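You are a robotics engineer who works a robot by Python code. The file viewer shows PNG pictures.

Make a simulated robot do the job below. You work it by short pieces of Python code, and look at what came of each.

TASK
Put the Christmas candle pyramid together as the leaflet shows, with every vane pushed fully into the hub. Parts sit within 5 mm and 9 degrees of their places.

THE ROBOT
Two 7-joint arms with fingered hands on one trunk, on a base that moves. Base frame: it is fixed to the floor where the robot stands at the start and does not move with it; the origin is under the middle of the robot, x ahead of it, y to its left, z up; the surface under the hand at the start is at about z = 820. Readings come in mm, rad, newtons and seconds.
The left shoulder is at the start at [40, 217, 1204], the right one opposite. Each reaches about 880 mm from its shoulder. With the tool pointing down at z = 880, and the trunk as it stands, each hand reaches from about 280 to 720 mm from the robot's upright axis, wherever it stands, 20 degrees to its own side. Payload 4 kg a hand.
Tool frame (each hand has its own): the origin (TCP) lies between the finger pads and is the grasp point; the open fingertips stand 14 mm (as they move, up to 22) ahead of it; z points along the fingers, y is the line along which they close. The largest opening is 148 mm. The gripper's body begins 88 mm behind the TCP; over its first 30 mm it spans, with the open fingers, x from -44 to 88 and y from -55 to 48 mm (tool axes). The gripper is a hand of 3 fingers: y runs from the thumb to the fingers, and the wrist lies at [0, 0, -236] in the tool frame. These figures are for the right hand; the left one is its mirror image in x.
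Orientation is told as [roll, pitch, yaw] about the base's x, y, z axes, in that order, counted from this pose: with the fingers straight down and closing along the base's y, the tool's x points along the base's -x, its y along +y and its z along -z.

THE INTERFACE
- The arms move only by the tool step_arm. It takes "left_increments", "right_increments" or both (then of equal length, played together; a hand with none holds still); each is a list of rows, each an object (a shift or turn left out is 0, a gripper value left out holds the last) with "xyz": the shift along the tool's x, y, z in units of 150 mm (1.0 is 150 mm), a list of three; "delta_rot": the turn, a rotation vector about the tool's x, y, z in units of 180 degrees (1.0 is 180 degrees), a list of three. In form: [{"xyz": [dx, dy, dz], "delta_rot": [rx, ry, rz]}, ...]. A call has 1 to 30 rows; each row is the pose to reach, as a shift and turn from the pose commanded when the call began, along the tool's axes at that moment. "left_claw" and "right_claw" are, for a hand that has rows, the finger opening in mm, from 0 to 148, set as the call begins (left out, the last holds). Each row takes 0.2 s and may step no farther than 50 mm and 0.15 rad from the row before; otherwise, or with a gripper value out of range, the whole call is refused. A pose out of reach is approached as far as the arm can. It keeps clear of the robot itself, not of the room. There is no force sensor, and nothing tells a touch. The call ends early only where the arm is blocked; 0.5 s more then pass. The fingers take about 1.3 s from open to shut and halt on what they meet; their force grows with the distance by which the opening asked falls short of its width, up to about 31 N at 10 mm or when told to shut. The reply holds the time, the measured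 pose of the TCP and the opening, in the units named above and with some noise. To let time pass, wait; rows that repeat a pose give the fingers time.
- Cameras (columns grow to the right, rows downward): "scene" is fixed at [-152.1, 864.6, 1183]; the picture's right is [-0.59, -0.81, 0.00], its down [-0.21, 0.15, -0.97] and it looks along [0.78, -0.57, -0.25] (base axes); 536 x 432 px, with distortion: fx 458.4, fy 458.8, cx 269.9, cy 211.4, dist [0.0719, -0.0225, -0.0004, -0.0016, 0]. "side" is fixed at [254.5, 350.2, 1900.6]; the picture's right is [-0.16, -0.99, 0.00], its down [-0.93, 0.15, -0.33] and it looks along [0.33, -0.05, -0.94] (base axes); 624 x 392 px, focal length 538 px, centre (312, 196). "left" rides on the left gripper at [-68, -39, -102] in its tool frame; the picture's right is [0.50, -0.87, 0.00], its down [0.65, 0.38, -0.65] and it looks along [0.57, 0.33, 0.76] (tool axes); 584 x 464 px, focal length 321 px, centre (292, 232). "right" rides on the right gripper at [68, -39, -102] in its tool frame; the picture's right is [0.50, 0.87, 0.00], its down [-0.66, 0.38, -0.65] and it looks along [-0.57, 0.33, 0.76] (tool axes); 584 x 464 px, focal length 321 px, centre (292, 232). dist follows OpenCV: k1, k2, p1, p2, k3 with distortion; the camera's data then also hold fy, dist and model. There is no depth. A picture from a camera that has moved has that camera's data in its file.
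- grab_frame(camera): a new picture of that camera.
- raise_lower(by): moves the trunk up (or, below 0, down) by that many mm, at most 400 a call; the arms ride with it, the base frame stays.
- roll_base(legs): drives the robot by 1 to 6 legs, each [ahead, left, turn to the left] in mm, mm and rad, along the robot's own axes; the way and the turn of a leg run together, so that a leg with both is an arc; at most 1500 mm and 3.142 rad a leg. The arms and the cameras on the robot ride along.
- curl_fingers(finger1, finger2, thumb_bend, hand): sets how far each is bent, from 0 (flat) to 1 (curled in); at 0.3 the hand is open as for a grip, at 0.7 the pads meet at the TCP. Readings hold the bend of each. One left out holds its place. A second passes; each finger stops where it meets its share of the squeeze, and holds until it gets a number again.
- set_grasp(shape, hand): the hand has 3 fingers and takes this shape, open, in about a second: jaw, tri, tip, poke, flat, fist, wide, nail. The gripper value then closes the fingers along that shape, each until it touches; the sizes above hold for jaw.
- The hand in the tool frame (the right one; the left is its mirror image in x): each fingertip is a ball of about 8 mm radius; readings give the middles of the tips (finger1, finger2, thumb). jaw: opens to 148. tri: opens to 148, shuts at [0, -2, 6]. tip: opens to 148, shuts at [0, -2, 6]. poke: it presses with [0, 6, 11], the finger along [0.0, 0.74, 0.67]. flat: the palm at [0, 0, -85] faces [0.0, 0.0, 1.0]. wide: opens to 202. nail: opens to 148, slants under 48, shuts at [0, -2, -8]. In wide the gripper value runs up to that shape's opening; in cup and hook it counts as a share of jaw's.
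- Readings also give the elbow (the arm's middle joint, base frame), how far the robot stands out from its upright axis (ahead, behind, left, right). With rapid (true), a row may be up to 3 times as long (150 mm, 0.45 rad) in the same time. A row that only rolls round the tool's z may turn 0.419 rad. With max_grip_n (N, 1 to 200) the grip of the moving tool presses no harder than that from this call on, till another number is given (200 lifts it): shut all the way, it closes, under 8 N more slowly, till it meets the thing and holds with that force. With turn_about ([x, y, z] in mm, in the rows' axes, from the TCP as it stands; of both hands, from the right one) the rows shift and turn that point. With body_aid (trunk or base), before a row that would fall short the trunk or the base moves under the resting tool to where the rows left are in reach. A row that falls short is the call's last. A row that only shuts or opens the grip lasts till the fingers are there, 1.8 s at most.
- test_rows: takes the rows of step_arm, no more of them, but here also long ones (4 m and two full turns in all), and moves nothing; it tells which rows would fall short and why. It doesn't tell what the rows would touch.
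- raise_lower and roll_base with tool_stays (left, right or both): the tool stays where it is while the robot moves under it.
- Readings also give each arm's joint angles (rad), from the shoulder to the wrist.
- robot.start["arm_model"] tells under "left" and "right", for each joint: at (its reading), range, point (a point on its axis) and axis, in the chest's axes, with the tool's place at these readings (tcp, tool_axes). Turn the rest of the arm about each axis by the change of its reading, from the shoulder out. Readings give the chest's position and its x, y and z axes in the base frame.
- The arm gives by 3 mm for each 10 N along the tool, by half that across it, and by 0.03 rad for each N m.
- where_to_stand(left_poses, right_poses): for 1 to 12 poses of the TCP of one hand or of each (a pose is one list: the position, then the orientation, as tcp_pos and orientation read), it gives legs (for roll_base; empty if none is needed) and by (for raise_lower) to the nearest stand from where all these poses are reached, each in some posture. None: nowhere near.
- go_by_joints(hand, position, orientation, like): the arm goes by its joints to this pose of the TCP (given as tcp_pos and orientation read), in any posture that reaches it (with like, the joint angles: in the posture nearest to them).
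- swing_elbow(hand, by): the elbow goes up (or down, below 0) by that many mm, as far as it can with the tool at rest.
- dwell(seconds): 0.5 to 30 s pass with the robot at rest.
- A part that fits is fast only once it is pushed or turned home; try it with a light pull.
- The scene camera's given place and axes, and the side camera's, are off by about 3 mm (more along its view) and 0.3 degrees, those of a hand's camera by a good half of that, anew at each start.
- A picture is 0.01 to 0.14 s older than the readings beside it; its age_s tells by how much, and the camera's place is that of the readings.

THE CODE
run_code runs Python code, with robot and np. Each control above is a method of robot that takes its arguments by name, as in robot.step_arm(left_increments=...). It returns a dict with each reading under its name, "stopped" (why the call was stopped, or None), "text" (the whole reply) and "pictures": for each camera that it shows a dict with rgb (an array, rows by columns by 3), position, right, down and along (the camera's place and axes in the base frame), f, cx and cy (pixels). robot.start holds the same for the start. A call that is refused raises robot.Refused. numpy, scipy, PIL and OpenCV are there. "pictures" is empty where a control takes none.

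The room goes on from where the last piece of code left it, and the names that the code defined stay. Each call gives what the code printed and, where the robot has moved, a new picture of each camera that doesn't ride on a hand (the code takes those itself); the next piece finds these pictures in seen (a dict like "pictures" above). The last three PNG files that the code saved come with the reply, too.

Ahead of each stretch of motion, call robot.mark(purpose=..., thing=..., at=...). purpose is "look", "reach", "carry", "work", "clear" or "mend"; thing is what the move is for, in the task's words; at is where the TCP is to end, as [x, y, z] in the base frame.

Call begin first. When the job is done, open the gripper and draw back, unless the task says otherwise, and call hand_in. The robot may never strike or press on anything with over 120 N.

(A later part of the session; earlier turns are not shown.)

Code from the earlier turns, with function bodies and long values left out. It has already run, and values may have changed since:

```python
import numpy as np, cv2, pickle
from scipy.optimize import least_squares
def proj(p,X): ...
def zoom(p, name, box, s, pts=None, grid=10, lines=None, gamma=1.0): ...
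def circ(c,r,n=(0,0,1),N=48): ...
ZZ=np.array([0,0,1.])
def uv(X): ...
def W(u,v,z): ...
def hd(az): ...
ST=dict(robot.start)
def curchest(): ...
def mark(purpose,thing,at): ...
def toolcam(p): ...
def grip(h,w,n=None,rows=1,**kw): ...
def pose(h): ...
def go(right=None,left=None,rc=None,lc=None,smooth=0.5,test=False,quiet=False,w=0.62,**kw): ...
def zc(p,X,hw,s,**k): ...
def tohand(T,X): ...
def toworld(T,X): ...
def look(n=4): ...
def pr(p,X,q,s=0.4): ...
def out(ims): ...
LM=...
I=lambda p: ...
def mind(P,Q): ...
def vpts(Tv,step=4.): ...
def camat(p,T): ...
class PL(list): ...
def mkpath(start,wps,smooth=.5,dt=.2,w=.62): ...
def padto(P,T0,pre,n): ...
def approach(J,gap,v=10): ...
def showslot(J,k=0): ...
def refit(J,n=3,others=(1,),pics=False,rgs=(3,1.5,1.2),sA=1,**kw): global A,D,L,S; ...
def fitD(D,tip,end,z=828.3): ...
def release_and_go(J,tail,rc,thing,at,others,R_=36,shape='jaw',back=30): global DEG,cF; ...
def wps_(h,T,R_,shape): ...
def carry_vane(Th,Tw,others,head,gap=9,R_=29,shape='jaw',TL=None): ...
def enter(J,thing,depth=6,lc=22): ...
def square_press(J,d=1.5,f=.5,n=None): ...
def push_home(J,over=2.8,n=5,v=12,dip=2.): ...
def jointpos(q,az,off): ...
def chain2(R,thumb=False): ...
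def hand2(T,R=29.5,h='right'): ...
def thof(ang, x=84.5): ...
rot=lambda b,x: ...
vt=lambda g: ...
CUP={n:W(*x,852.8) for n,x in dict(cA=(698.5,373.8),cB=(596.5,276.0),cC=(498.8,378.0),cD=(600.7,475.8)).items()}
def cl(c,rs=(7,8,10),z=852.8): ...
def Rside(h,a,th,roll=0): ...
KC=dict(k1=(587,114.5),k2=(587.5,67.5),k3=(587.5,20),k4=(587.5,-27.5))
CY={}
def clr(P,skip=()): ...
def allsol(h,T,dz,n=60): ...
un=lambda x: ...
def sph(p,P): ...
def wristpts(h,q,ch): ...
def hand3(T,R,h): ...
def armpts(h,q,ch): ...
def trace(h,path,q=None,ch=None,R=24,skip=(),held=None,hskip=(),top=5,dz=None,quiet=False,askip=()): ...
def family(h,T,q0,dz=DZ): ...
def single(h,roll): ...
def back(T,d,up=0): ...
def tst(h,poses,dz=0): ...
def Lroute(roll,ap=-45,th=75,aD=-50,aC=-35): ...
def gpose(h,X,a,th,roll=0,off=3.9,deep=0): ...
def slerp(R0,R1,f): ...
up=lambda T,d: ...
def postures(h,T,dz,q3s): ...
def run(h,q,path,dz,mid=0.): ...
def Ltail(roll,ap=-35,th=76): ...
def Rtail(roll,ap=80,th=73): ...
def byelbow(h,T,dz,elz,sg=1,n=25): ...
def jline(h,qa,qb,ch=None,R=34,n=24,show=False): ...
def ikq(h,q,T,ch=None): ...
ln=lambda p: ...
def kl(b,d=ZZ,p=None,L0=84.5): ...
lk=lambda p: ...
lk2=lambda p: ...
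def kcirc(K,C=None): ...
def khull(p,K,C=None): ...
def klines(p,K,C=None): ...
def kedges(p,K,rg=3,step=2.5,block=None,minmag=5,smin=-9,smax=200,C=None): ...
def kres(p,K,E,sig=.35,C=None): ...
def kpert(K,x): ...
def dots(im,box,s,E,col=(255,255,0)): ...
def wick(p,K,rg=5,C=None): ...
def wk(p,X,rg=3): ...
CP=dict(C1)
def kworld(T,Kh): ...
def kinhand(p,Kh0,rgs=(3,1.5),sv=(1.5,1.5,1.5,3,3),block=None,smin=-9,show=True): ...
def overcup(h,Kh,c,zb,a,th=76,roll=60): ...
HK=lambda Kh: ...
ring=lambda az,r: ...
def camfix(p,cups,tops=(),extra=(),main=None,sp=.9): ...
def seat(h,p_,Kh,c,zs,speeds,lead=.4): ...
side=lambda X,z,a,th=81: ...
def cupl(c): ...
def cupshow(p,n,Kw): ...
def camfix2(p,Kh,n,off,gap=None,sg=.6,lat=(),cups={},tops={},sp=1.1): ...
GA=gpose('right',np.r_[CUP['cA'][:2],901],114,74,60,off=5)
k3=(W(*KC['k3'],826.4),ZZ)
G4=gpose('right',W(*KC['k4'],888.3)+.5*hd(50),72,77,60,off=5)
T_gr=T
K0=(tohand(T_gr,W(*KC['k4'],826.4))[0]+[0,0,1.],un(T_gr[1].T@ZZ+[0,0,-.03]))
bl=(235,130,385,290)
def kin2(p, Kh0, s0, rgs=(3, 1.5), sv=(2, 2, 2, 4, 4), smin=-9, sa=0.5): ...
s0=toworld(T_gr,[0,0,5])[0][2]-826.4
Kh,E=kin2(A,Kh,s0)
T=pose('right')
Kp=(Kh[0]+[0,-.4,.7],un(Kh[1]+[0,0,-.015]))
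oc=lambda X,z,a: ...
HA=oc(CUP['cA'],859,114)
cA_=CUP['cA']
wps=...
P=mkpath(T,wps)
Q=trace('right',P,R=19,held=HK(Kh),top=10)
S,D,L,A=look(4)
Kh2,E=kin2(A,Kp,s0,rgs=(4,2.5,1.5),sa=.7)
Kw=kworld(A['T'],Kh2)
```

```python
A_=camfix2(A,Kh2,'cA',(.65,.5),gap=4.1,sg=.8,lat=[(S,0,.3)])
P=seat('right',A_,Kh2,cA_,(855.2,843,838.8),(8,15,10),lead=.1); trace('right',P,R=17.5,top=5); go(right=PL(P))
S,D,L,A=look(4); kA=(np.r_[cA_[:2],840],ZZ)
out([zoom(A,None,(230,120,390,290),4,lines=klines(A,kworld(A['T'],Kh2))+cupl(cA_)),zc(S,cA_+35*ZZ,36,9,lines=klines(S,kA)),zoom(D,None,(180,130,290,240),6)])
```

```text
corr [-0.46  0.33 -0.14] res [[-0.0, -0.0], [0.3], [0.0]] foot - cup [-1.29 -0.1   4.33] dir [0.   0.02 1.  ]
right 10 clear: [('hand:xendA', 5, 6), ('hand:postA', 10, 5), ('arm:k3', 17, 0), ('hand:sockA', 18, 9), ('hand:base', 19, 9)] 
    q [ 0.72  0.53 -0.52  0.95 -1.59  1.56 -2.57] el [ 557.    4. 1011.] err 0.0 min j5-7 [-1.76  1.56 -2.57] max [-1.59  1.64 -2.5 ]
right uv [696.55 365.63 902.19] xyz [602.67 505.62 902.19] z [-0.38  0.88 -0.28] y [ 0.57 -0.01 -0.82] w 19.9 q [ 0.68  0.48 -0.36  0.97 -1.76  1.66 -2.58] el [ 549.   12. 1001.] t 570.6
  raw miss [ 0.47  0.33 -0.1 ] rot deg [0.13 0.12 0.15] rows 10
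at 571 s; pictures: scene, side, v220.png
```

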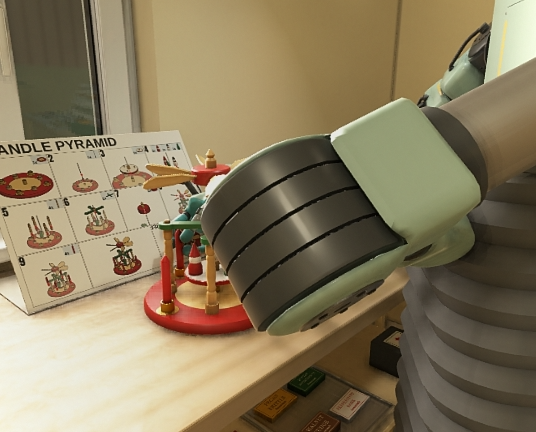

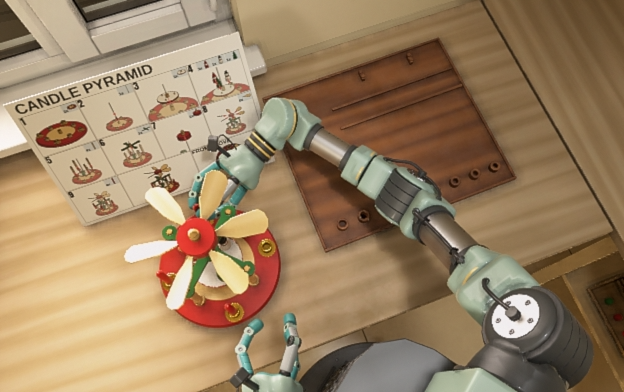

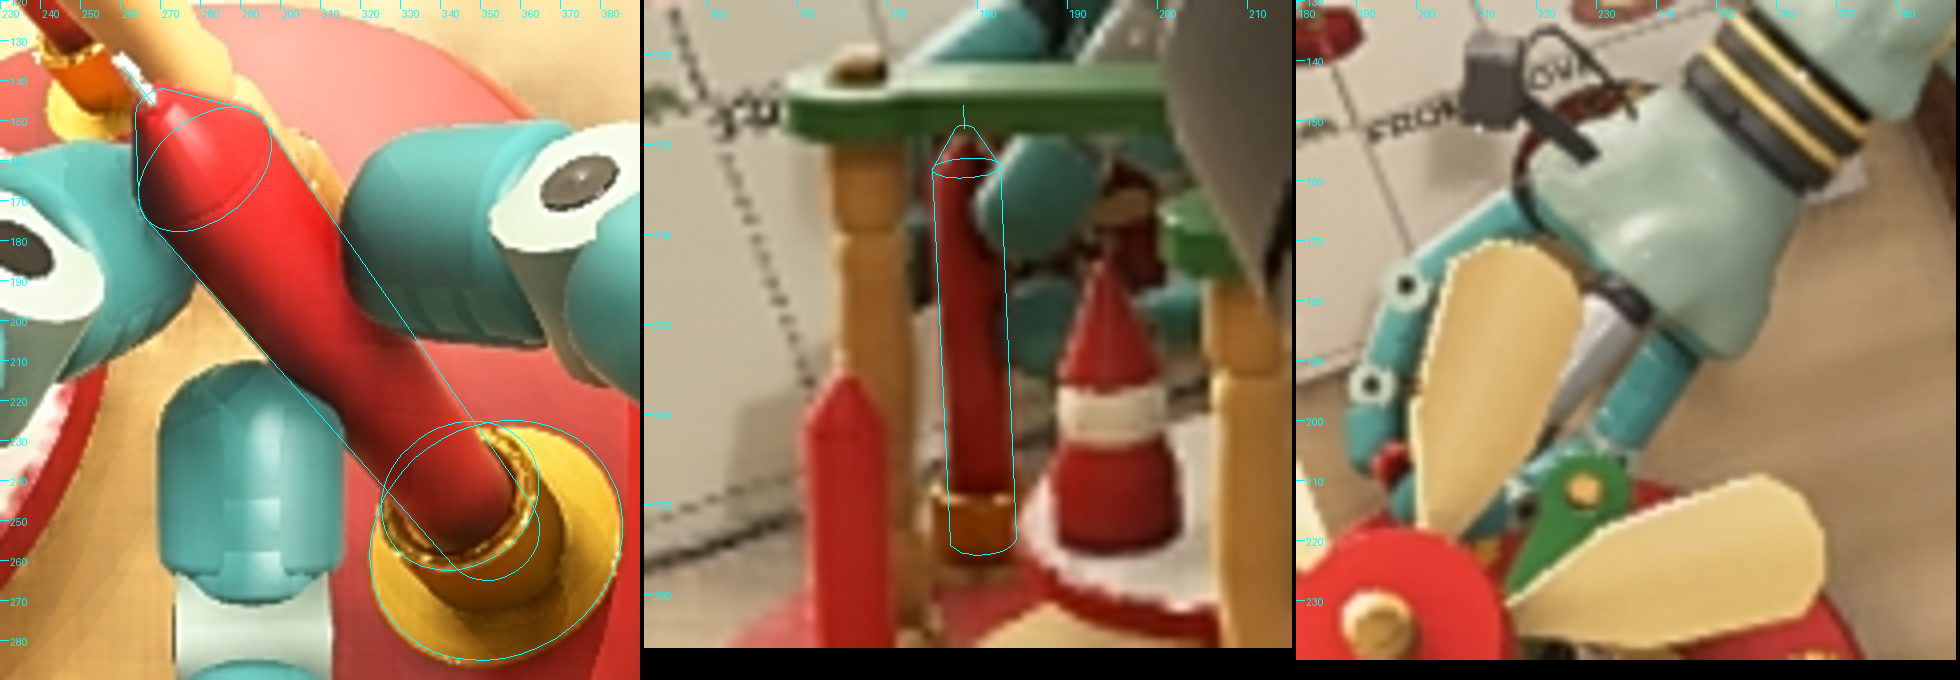

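```python
q=np.array(ST['right_joint angles']); AP,P_=armpts('right',q,curchest()); print(uv(P_[3]),uv(np.array(ST['right_elbow'])))
out([zoom(L,None,(270,0,584,220),4,lines=klines(L,k3)+sph(L,[np.r_[P_[3],68],np.r_[P_[3],50]]))])
CY['kA']=(*uv(cA_)[:2],7,839,936); T=pose('right'); G3=gpose('right',W(*KC['k3'],888.3)+.5*hd(50),72,78,60,off=5)
sideR=lambda X,z,a,th=74:gpose('right',np.r_[X[:2],z],a,th,60,off=5)
wps=[(*back((T[0]+1*hd(204),T[1]),30,2),60),(*sideR(cA_+100*hd(294)-10*hd(24),925,111),150),(*sideR(W(690,130,0),950,98),200),(*sideR(W(632,-30,0),950,82,77),190),(*back(G3,48,30),120),(*back(G3,22,5),70)]
P=[T,T]+mkpath(T,wps); Q=trace('right',P[2:],R=30,top=10); print([round(clr(armpts('right',q_,curchest())[0])['k3']) for q_ in Q]); print([uv(armpts('right',q_,curchest())[1][3]).round().astype(int).tolist() for q_ in Q[:14]])
```

```text
[546.68  11.34 998.15] [ 549.47   12.02 1001.1 ]
right 22 clear: [('hand:xendA', 4, 0), ('hand:kA', 5, 0), ('hand:postA', 9, 0), ('hand:k3', 9, 21), ('hand:table', 13, 21), ('hand:figs', 15, 0), ('hand:sockA', 15, 0), ('arm:k3', 15, 0), ('hand:cA', 16, 0), ('hand:base', 16, 0)] 
    q [-0.64  0.44  0.76  1.84 -1.48  1.39 -2.4 ] el [ 225. -229.  966.] err 0.0 min j5-7 [-1.74  1.38 -2.62] max [-1.24  1.67 -2.39]
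[15, 17, 20, 24, 33, 47, 65, 91, 117, 137, 156, 168, 188, 212, 230, 237, 235, 232, 226, 216, 209, 207]
[[550, 13, 1002], [552, 8, 1005], [555, 1, 1008], [557, -12, 1012], [558, -30, 1016], [555, -55, 1018], [543, -90, 1017], [524, -130, 1016], [501, -168, 1019], [475, -204, 1026], [447, -233, 1032], [417, -255, 1036], [383, -271, 1036], [351, -280, 1034]]
at 571 s; pictures: v221.png
```

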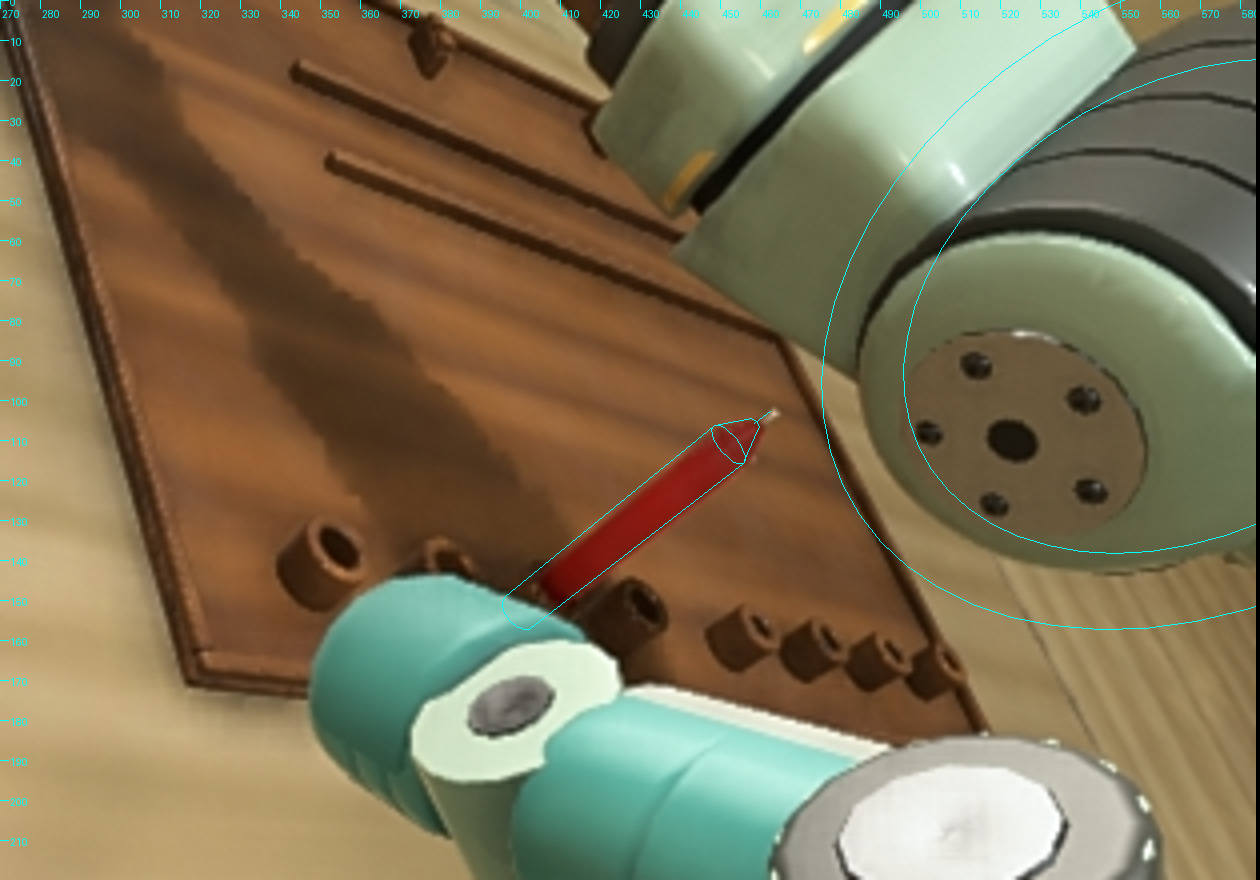

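```python
wps[0]=(*back(T,30,2),55); P=[T,T]+mkpath(T,wps)
mark('clear','third candle',back(T,30,2)[0])
go(right=PL(P),rc=44)
S,D,L,A=look(4)
out([zoom(A,None,(200,80,420,290),4,lines=klines(A,k3)+[circ(W(*KC['k3'],841.5),12)]),zc(S,cA_+35*ZZ,36,9,lines=klines(S,kA))])
```

```text
right uv [576.21  -4.3  892.72] xyz [563.89 118.55 892.72] z [ 0.3   0.93 -0.21] y [ 0.42 -0.32 -0.85] w 45.4 q [-0.61  0.41  0.79  1.81 -1.53  1.46 -2.42] el [ 226. -218.  958.] t 576.7
  raw miss [ 1.46 -0.23 -1.84] rot deg [ 0.07 -0.01  0.42] rows 24
at 577 s; pictures: scene, side, v222.png
```

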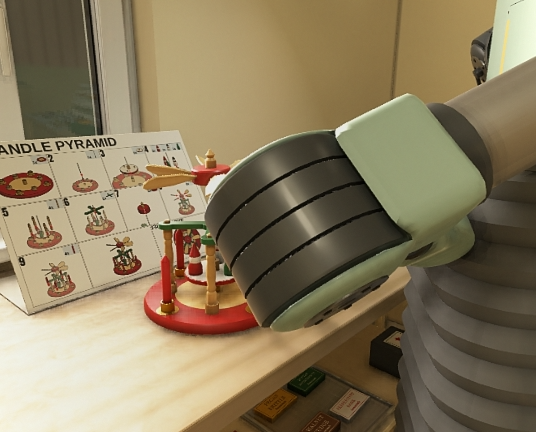

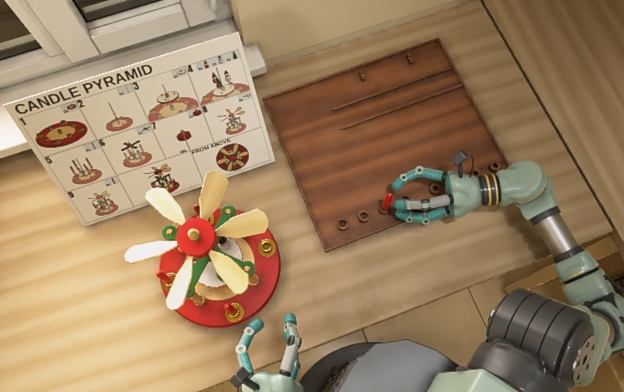

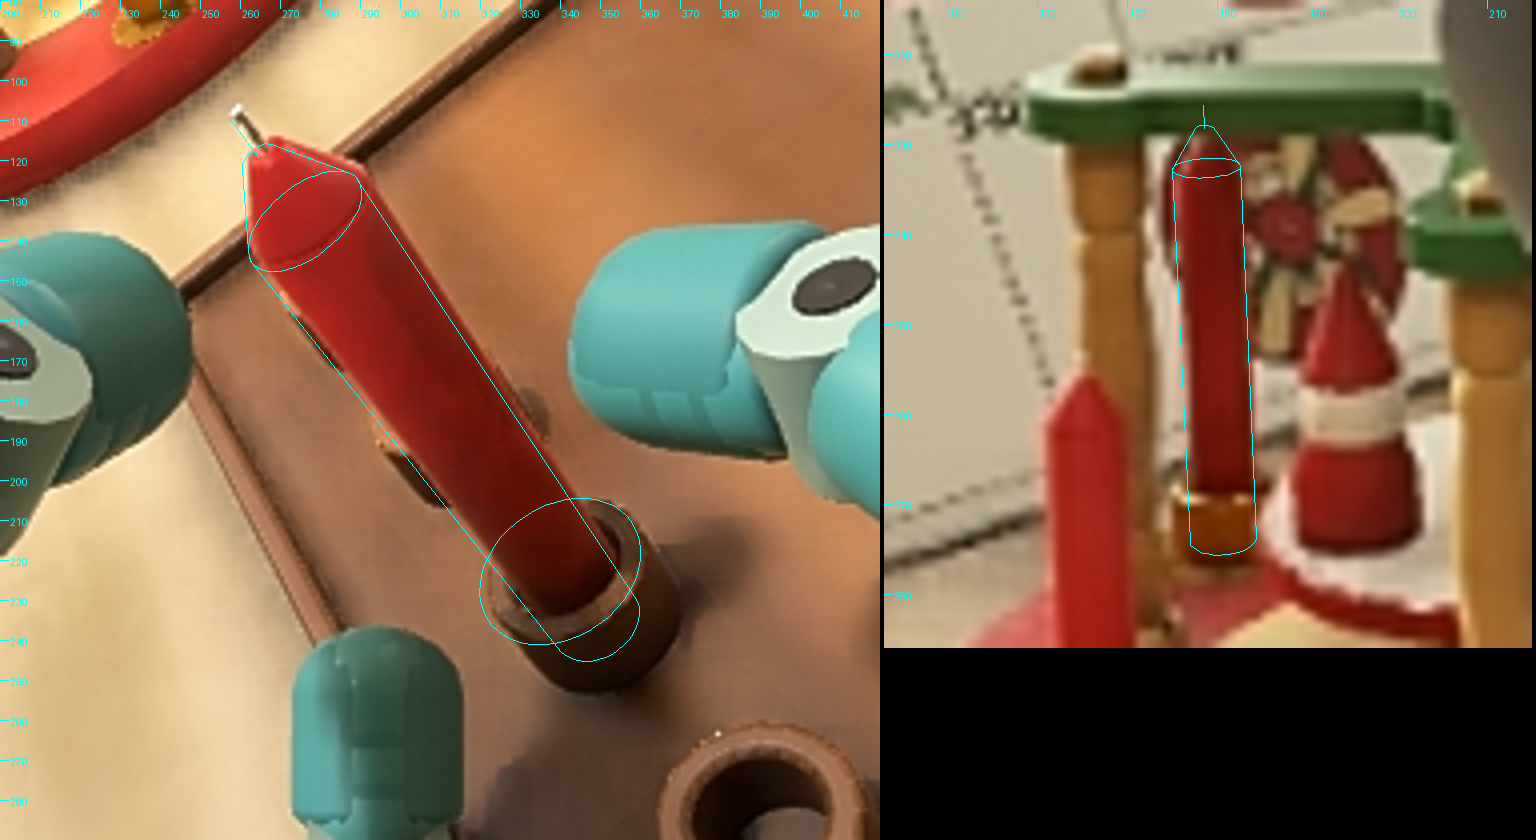

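```python
G3=(G3[0]+.6*hd(-18),G3[1]); mark('reach','fourth candle',G3[0])
go(right=[(*G3,45)],smooth=.3)
grip('right',17,4)
cB_=CUP['cB']; GB=gpose('right',np.r_[cB_[:2],901],88,75,60,off=5); mark('carry','fourth candle',GB[0])
T=pose('right'); T_gr=T; go(right=[(*up(T,18),40),(*up(T,34),70)],smooth=.3); print(ST['right_fingertips'])
S,D,L,A=look(4); K0=(tohand(T_gr,W(*KC['k3'],826.4))[0]+[0,0,1.],un(T_gr[1].T@ZZ+[0,0,-.03])); s0=toworld(T_gr,[0,0,5])[0][2]-826.4
Kh,E=kin2(A,K0,s0,rgs=(5,3,1.5)); Kw=kworld(A['T'],Kh); print(s0,uv(Kw[0]),uv(Kw[1]).round(3))
bl=(235,125,385,290); out([dots(zoom(A,None,bl,5,lines=klines(A,Kw)),bl,5,E),zc(L,Kw[0]+45*ZZ,48,8,lines=klines(L,Kw))])
del CY['k3']; T=pose('right'); Kp=(Kh[0]+[0,-.2,.4],un(Kh[1]+[0,0,-.008])); oc=lambda X,z,a:overcup('right',Kp,X,z,a,75); HB=oc(cB_,858.5,88)
wps=[(*oc(W(592,90,0),870,76),140),(*oc(cB_+55*hd(268),868,86),160),(*up(HB,5),80),(*HB,28)]
P=mkpath(T,wps); Q=trace('right',P,R=19,held=HK(Kh),top=8); trace('right',[up(HB,-20)],q=Q[-1],R=34,top=6); print('hands',mind(hand3(HB,20,'right'),hand3(pose('left'),34,'left'))[0])
```

```text
right uv [582.57  16.62 889.83] xyz [565.66 140.34 889.83] z [ 0.3   0.93 -0.21] y [ 0.42 -0.33 -0.85] w 45.4 q [-0.57  0.4   0.75  1.85 -1.56  1.41 -2.36] el [ 228. -205.  951.] t 577.8
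  raw miss [ 0.76 -0.08  0.48] rot deg [ 0.03  0.02 -0.09] rows 4
right width 23.0 tips [[14.7, 8.0, 5.1], [-13.9, 6.4, 5.0], [0.1, -16.9, 4.3]] bend [0.66, 0.66, 0.64] t 579.1
right uv [582.27  16.42 923.09] xyz [565.41 140.08 923.09] z [ 0.3   0.93 -0.21] y [ 0.42 -0.33 -0.85] w 21.3 q [-0.59  0.42  0.8   1.94 -1.55  1.4  -2.25] el [ 230. -215.  958.] t 580.6
  raw miss [-0.71 -0.05 -1.37] rot deg [ 0.06  0.08 -0.01] rows 5
[[14.7, 8.0, 5.1], [-14.2, 7.8, 4.6], [0.1, -16.9, 4.3]]
edges 106 rms 0.59 foot [-24.54  55.56  19.46] dir [ 0.45 -0.85 -0.26] r 6.91 s 62.26 wick [254.4 145.3]
62.36947748628279 [590.42  20.59 859.97] [-0.05 -0.04  1.  ]
right 14 clear: [('held:cB', 5, 13), ('held:hk3', 19, 0), ('held:base', 19, 13), ('held:hk2', 24, 2), ('held:hk1', 27, 4), ('hand:vanes', 28, 11), ('hand:figs', 29, 13), ('held:table', 30, 0)] 
    q [-0.06  0.55  0.03  1.98 -1.91  1.09 -1.73] el [ 383. -138.  926.] err 0.0 min j5-7 [-1.92  1.09 -2.23] max [-1.58  1.39 -1.73]
right 1 clear: [('hand:cB', 14, 0), ('hand:base', 19, 0), ('hand:figs', 26, 0), ('hand:postB', 30, 0), ('hand:postA', 31, 0), ('hand:xendB', 32, 0)] 
    q [-0.08  0.54  0.01  1.92 -1.87  1.06 -1.8 ] el [ 379. -137.  924.] err 0.0 min j5-7 [-1.87  1.06 -1.8 ] max [-1.87  1.06 -1.8 ]
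hands 119.6
at 581 s; pictures: scene, side, v223.png
```

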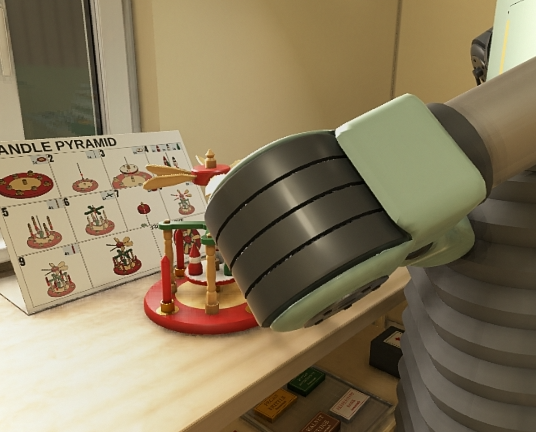

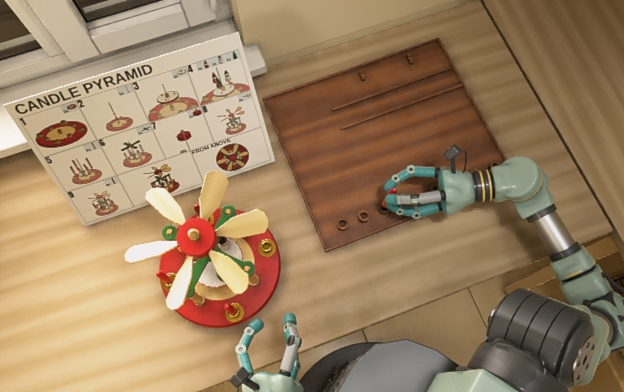

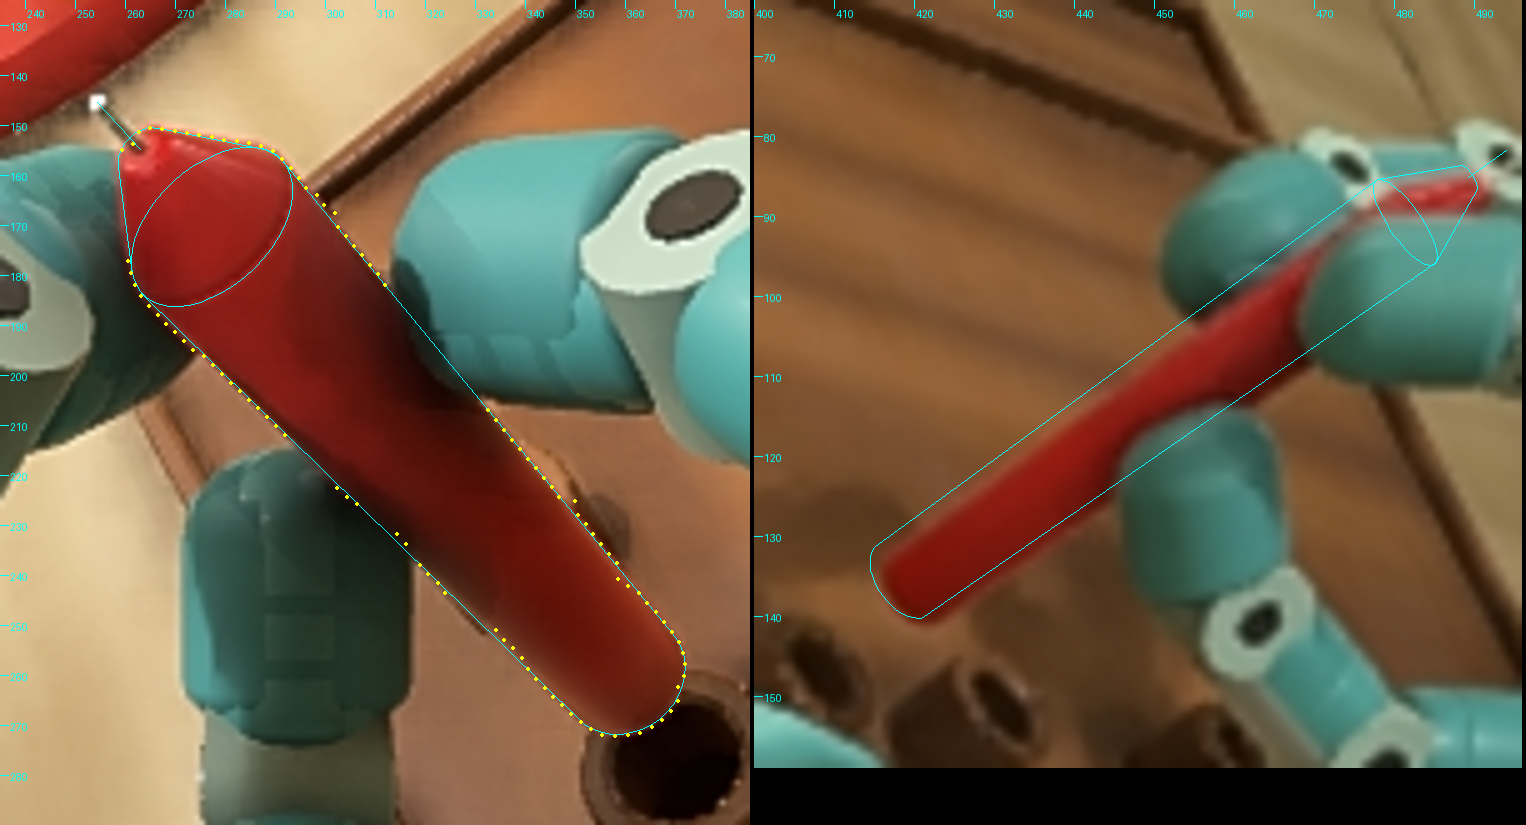

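```python
for a_,am in ((88,76),(100,88),(110,95),(118,102)):
    HB=oc(cB_,858.5,a_); wps=[(*oc(W(610,90,0),872,am),150),(*oc(cB_+55*hd(a_+180),868,a_),160),(*up(HB,5),80),(*HB,28)]
    P=mkpath(T,wps); Q=trace('right',P+[up(HB,-20)],R=19,top=4); print('   ',a_,'min elbow z',min(armpts('right',q_,curchest())[1][3][2] for q_ in Q).round(),'arm-table',min(round(clr(armpts('right',q_,curchest())[0])['table']) for q_ in Q))
```

```text
right 15 clear: [('hand:cB', 19, 14), ('hand:base', 25, 14), ('hand:vanes', 28, 11), ('hand:figs', 29, 14)] 
    q [-0.08  0.54  0.01  1.92 -1.86  1.06 -1.8 ] el [ 380. -138.  925.] err 0.0 min j5-7 [-1.92  1.06 -2.23] max [-1.58  1.39 -1.73]
    88 min elbow z 925.0 arm-table 37
right 15 clear: [('hand:cB', 19, 14), ('hand:base', 26, 14), ('hand:vanes', 29, 11), ('hand:figs', 31, 13)] 
    q [ 0.05  0.63 -0.08  1.76 -1.69  1.24 -2.05] el [ 425. -135.  944.] err 0.0 min j5-7 [-1.73  1.24 -2.24] max [-1.57  1.45 -1.98]
    100 min elbow z 944.0 arm-table 56
right 16 clear: [('hand:cB', 19, 15), ('hand:base', 26, 15), ('hand:figs', 28, 14), ('hand:postA', 29, 14)] 
    q [ 0.19  0.68 -0.19  1.61 -1.61  1.41 -2.25] el [ 462. -124.  961.] err 0.0 min j5-7 [-1.64  1.4  -2.29] max [-1.56  1.55 -2.18]
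    110 min elbow z 957.0 arm-table 68
right 17 clear: [('hand:cB', 19, 16), ('hand:postA', 25, 16), ('hand:figs', 26, 16), ('hand:base', 27, 16)] 
    q [ 0.31  0.7  -0.31  1.48 -1.57  1.56 -2.41] el [ 491. -110.  977.] err 0.0 min j5-7 [-1.6   1.41 -2.44] max [-1.52  1.7  -2.25]
    118 min elbow z 958.0 arm-table 79
at 581 s; pictures: none, as the robot has not moved
```

```python
a_=105; HB=oc(cB_,858.5,a_); wps=[(*oc(W(610,90,0),872,90),150),(*oc(cB_+55*hd(a_+180),868,a_),160),(*up(HB,5),80),(*HB,28)]
P=mkpath(T,wps); Q=trace('right',P,R=19,held=HK(Kh),top=6); go(right=PL(P)); print(ST['right_fingertips'])
S,D,L,A=look(4); Kh2,E=kin2(A,Kp,s0,rgs=(4,2.5,1.5),sa=.7); Kw=kworld(A['T'],Kh2); print(uv(Kw[0]-cB_),uv(Kw[1]).round(3))
out([I(A)]+cupshow(A,'cB',Kw))
out([zc(L,cB_+8*ZZ,26,12,lines=klines(L,Kw)+cupl(cB_)[:1]),zc(L,cB_+8*ZZ,26,12),zoom(A,None,(235,125,385,290),3.8,lines=klines(A,Kw))])
```

```text
right 14 clear: [('held:cB', 5, 13), ('held:hk3', 19, 0), ('held:base', 19, 13), ('held:hk2', 26, 2), ('hand:figs', 29, 13), ('hand:vanes', 30, 11)] 
    q [ 0.12  0.66 -0.11  1.74 -1.66  1.33 -2.08] el [ 447. -132.  955.] err 0.0 min j5-7 [-1.68  1.33 -2.24] max [-1.57  1.48 -2.08]
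right uv [593.28 271.94 923.6 ] xyz [521.73 392.09 923.6 ] z [-0.26  0.93 -0.26] y [ 0.51 -0.1  -0.85] w 21.3 q [ 0.1   0.59  0.    1.77 -1.77  1.45 -2.08] el [ 434. -115.  941.] t 583.7
  raw miss [0.11 0.13 1.62] rot deg [ 0.21  0.21 -0.19] rows 14
[[14.9, 8.8, 5.2], [-14.2, 7.8, 4.6], [0.1, -16.9, 4.3]]
edges 87 rms 1.3 foot [-24.61  55.45  19.79] dir [ 0.46 -0.84 -0.27] r 6.75 s 62.21 wick [260.  150.1]
[-0.1   0.24  7.21] [ 0.01 -0.01  1.  ]
cB model box [346.7 247.9] [383.7 283.7]
at 584 s; pictures: scene, side, v224.png, v225.png
```

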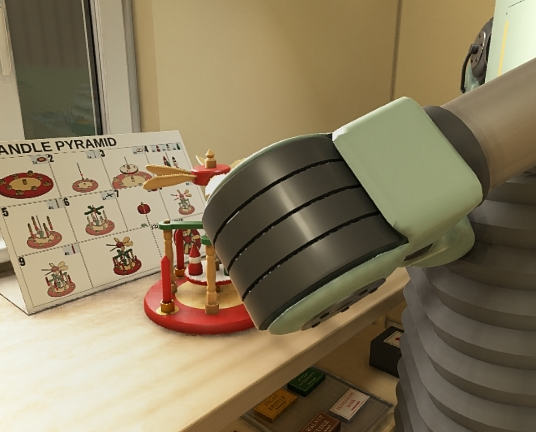

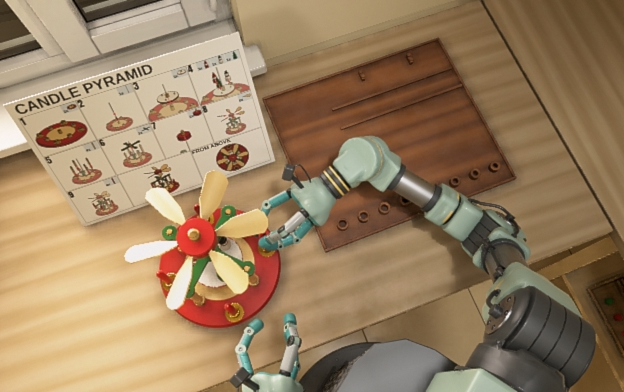

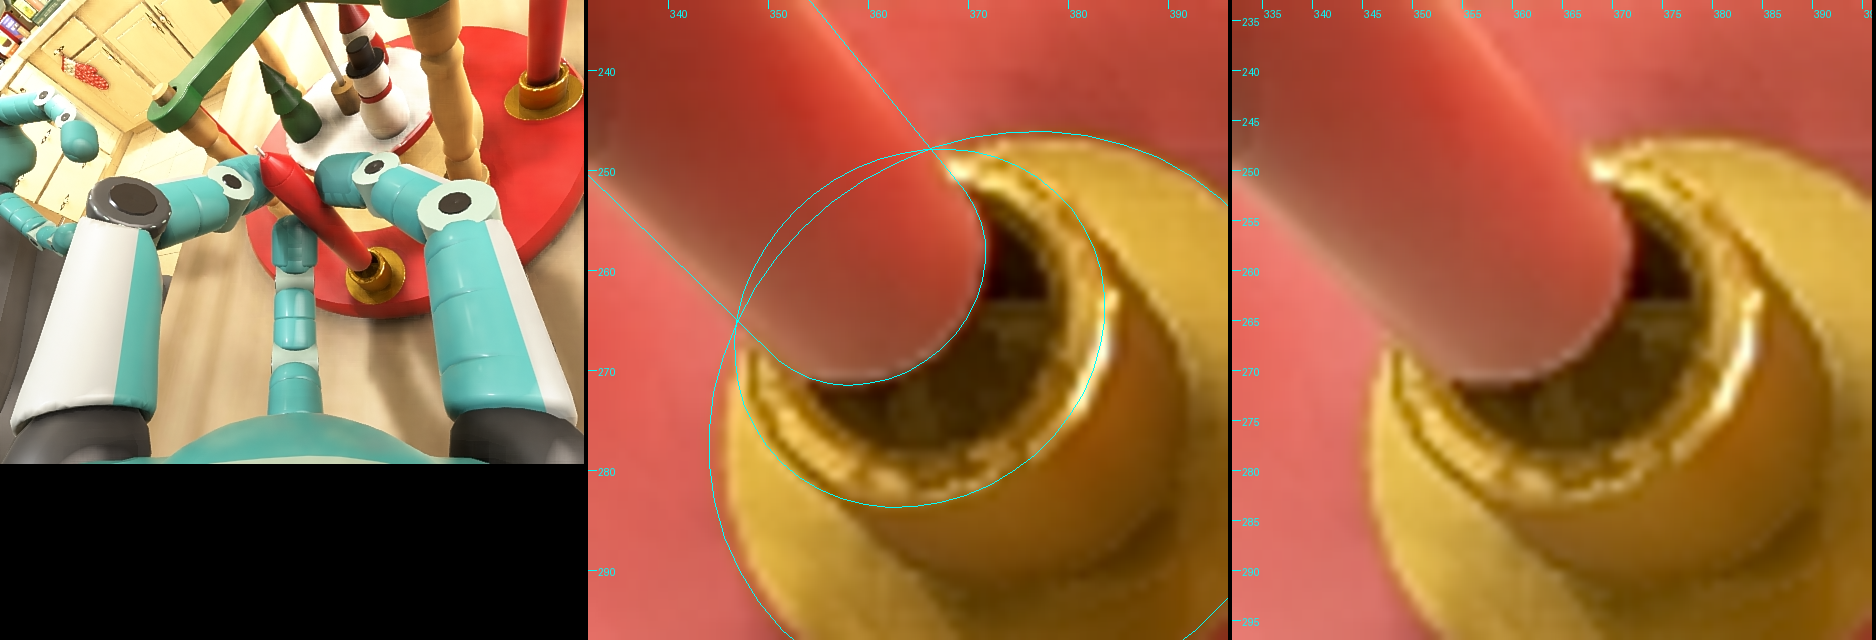

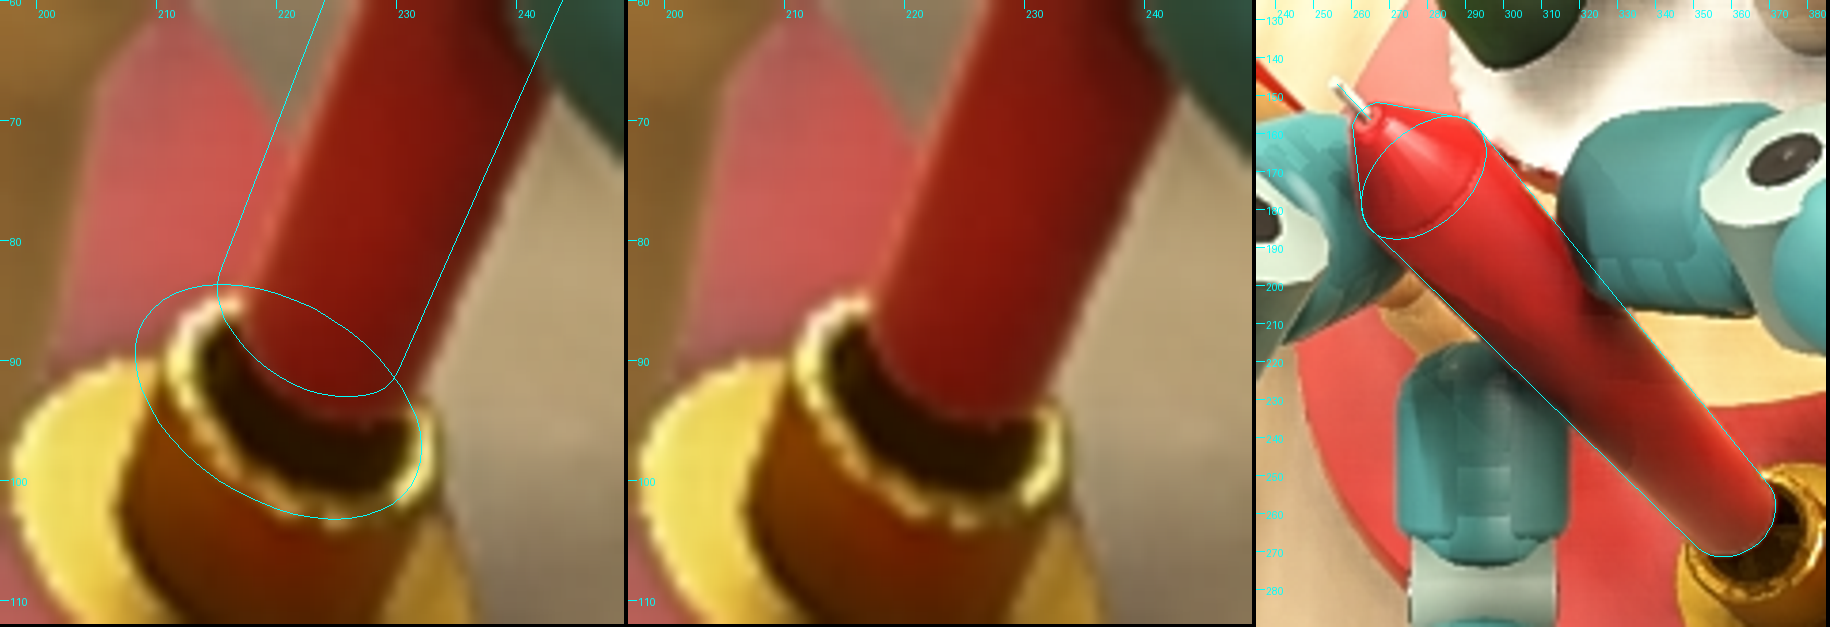

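```python
A_=camfix2(A,Kh2,'cB',(1.3,.1),gap=5.3,sg=.6,lat=[(L,-.3,.4)])
P=seat('right',A_,Kh2,cB_,(855.3,843,838.5),(9,15,10),lead=.1); go(right=PL(P))
S,D,L,A=look(4); kB=(np.r_[cB_[:2],839.5],ZZ)
out([zoom(A,None,(230,120,390,290),4,lines=klines(A,kworld(A['T'],Kh2))+cupl(cB_)),zc(L,cB_+35*ZZ,60,6,lines=klines(L,kB)+cupl(cB_)[:1])])
```

```text
corr [-0.95  0.41 -0.66] res [[-0.1, -0.2], [2.1], [-0.6]] foot - cup [-1.07  0.67  6.55] dir [ 0.01 -0.01  1.  ]
right uv [593.01 272.09 902.15] xyz [521.44 392.18 902.15] z [-0.25  0.93 -0.28] y [ 0.52 -0.11 -0.84] w 21.4 q [ 0.09  0.57 -0.01  1.73 -1.79  1.45 -2.15] el [ 423. -111.  936.] t 586.0
  raw miss [ 1.33 -0.51  0.17] rot deg [-0.2  -0.07 -0.08] rows 10
at 586 s; pictures: scene, side, v226.png
```

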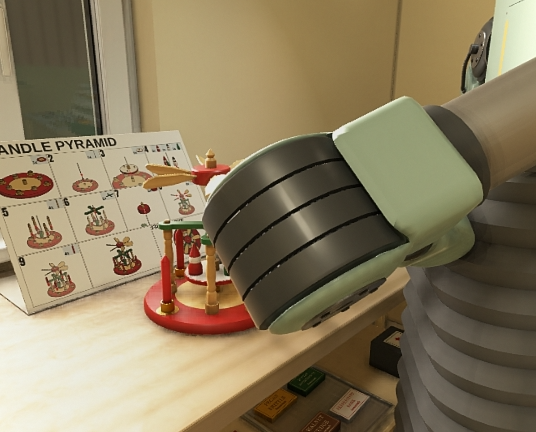

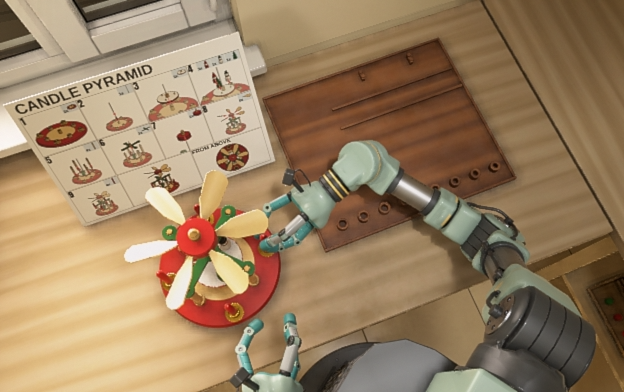

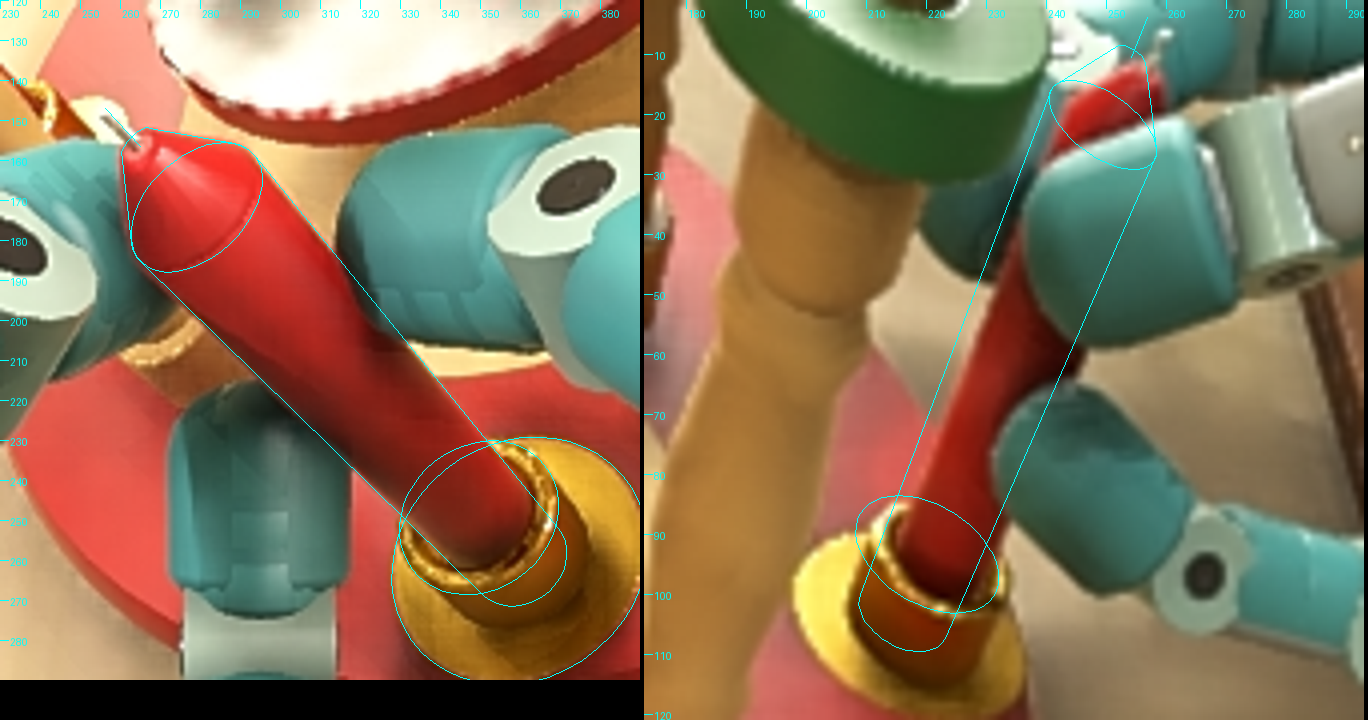

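```python
CY['kB']=(*uv(cB_)[:2],7,839,936); T=pose('right'); TL=pose('left')
Re=(W(655,70,1030),Rside('right',98,76,60)); wR=[(*back(T,34,3),65),(*back(T,90,35),150),(*Re,170)]; PRp=[T,T]+mkpath(T,wR)
Le=(W(478,175,1015),Rside('left',-35,68,60)); PLp=mkpath(TL,[(W(440,235,985),slerp(TL[1],Le[1],.5),110),(*Le,110)]); n=max(len(PRp),len(PLp)+5)
PRp,PLp=padto(PRp,T,0,n),padto(PLp,TL,n-len(PLp),n)
QR=trace('right',PRp[2:],R=34,top=6); QL=trace('left',PLp,R=34,top=5)
print('hands',min(mind(np.r_[hand3(a,34,'right')],hand3(b,34,'left'))[0] for a,b in zip(PRp,PLp)),'arm',min(mind(armpts('right',q_,curchest())[0],hand3(b,34,'left'))[0] for q_,b in zip(QR,PLp[2:])))
go(left=PLp,right=PRp,test=True)
pa=camat(A,Re); print([(k,proj(pa,X)[0].round()) for k,X in dict(hub=W(598,376,1045),cB=cB_,cA=cA_).items()])
```

```text
right 13 clear: [('hand:kB', 5, 1), ('hand:cB', 14, 0), ('hand:base', 22, 0), ('hand:postA', 27, 0), ('hand:figs', 31, 0), ('hand:table', 32, 3)] 
    q [-0.24  0.96  0.48  1.69 -1.37  1.6  -2.27] el [ 428. -251. 1040.] err 0.0 min j5-7 [-1.78  1.43 -2.27] max [-1.37  1.6  -2.15]
left 15 clear: [('hand:vanes', 39, 11), ('hand:kC', 58, 0), ('hand:xendB', 70, 7), ('hand:postB', 74, 7), ('hand:table', 94, 0)] 
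    q [ 1.22  0.13 -1.82  2.34  0.36 -1.28 -2.  ] el [ 291.  580. 1106.] err 0.0 min j5-7 [-0.12 -1.31 -2.  ] max [ 0.36 -1.18 -1.8 ]
hands 124.8 arm 209.5
15 rows: ok
[('hub', array([234., -38.])), ('cB', array([322., 166.])), ('cA', array([392.,  81.]))]
at 586 s; pictures: scene, side
```

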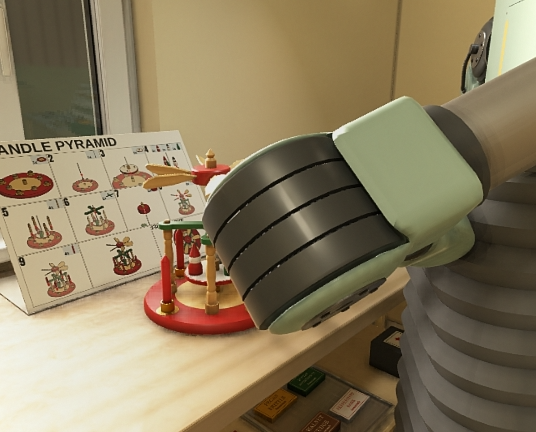

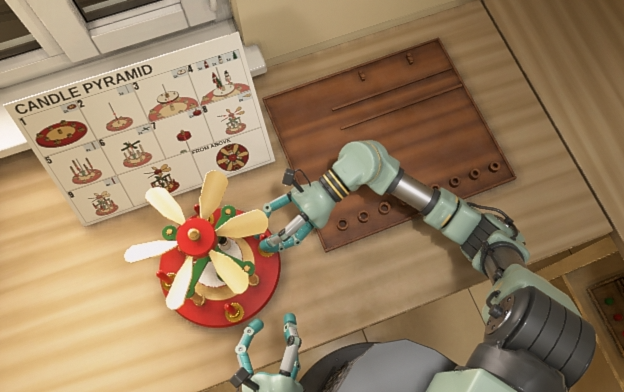

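```python
Re=(W(655,70,1100),Rside('right',100,80,60)); wR=[(*back(T,34,3),65),(*back(T,95,35),150),(*Re,190)]; PRp=[T,T]+mkpath(T,wR)
PLp=mkpath(TL,[(W(440,235,985),slerp(TL[1],Le[1],.5),110),(*Le,110)]); n=max(len(PRp),len(PLp)+5); PRp,PLp=padto(PRp,T,0,n),padto(PLp,TL,n-len(PLp),n)
QR=trace('right',PRp[2:],R=34,top=7)
mark('clear','fourth candle',Re[0])
go(left=PLp,right=PRp,rc=52)
S,D,L,A=look(6); out([I(L),I(A)])
out([zoom(S,None,(130,130,310,345),4.5),zoom(D,None,(110,150,300,340),5)])
```

```text
right 13 clear: [('hand:kB', 5, 1), ('hand:cB', 14, 0), ('hand:base', 22, 0), ('hand:postA', 27, 0), ('hand:figs', 31, 0), ('hand:table', 32, 3), ('hand:postB', 35, 0)] 
    q [-0.17  1.01  0.54  1.72 -1.31  1.66 -2.17] el [ 446. -250. 1054.] err 0.0 min j5-7 [-1.78  1.43 -2.23] max [-1.31  1.66 -2.15]
right uv [ 655.25   69.94 1102.21] xyz [ 625.31  207.93 1102.21] z [-0.17  0.97 -0.18] y [ 0.52 -0.06 -0.85] w 51.9 q [-0.11  0.95  0.59  1.73 -1.41  1.75 -2.15] el [ 444. -235. 1041.] t 590.8
  raw miss [ 0.26 -0.06  2.26] rot deg [-0.26 -0.2   0.2 ] rows 15
left uv [ 477.71  175.79 1014.82] xyz [ 429.3   273.53 1014.82] z [ 0.76 -0.53 -0.37] y [ 0.02  0.6  -0.8 ] w 52.7 q [ 1.34  0.09 -1.93  2.35  0.31 -1.31 -1.82] el [ 308.  579. 1141.] t 590.8
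  raw miss [-0.31  0.85 -0.19] rot deg [ 0.18 -0.14  0.01] rows 15
at 591 s; pictures: scene, side, v227.png, v228.png
```

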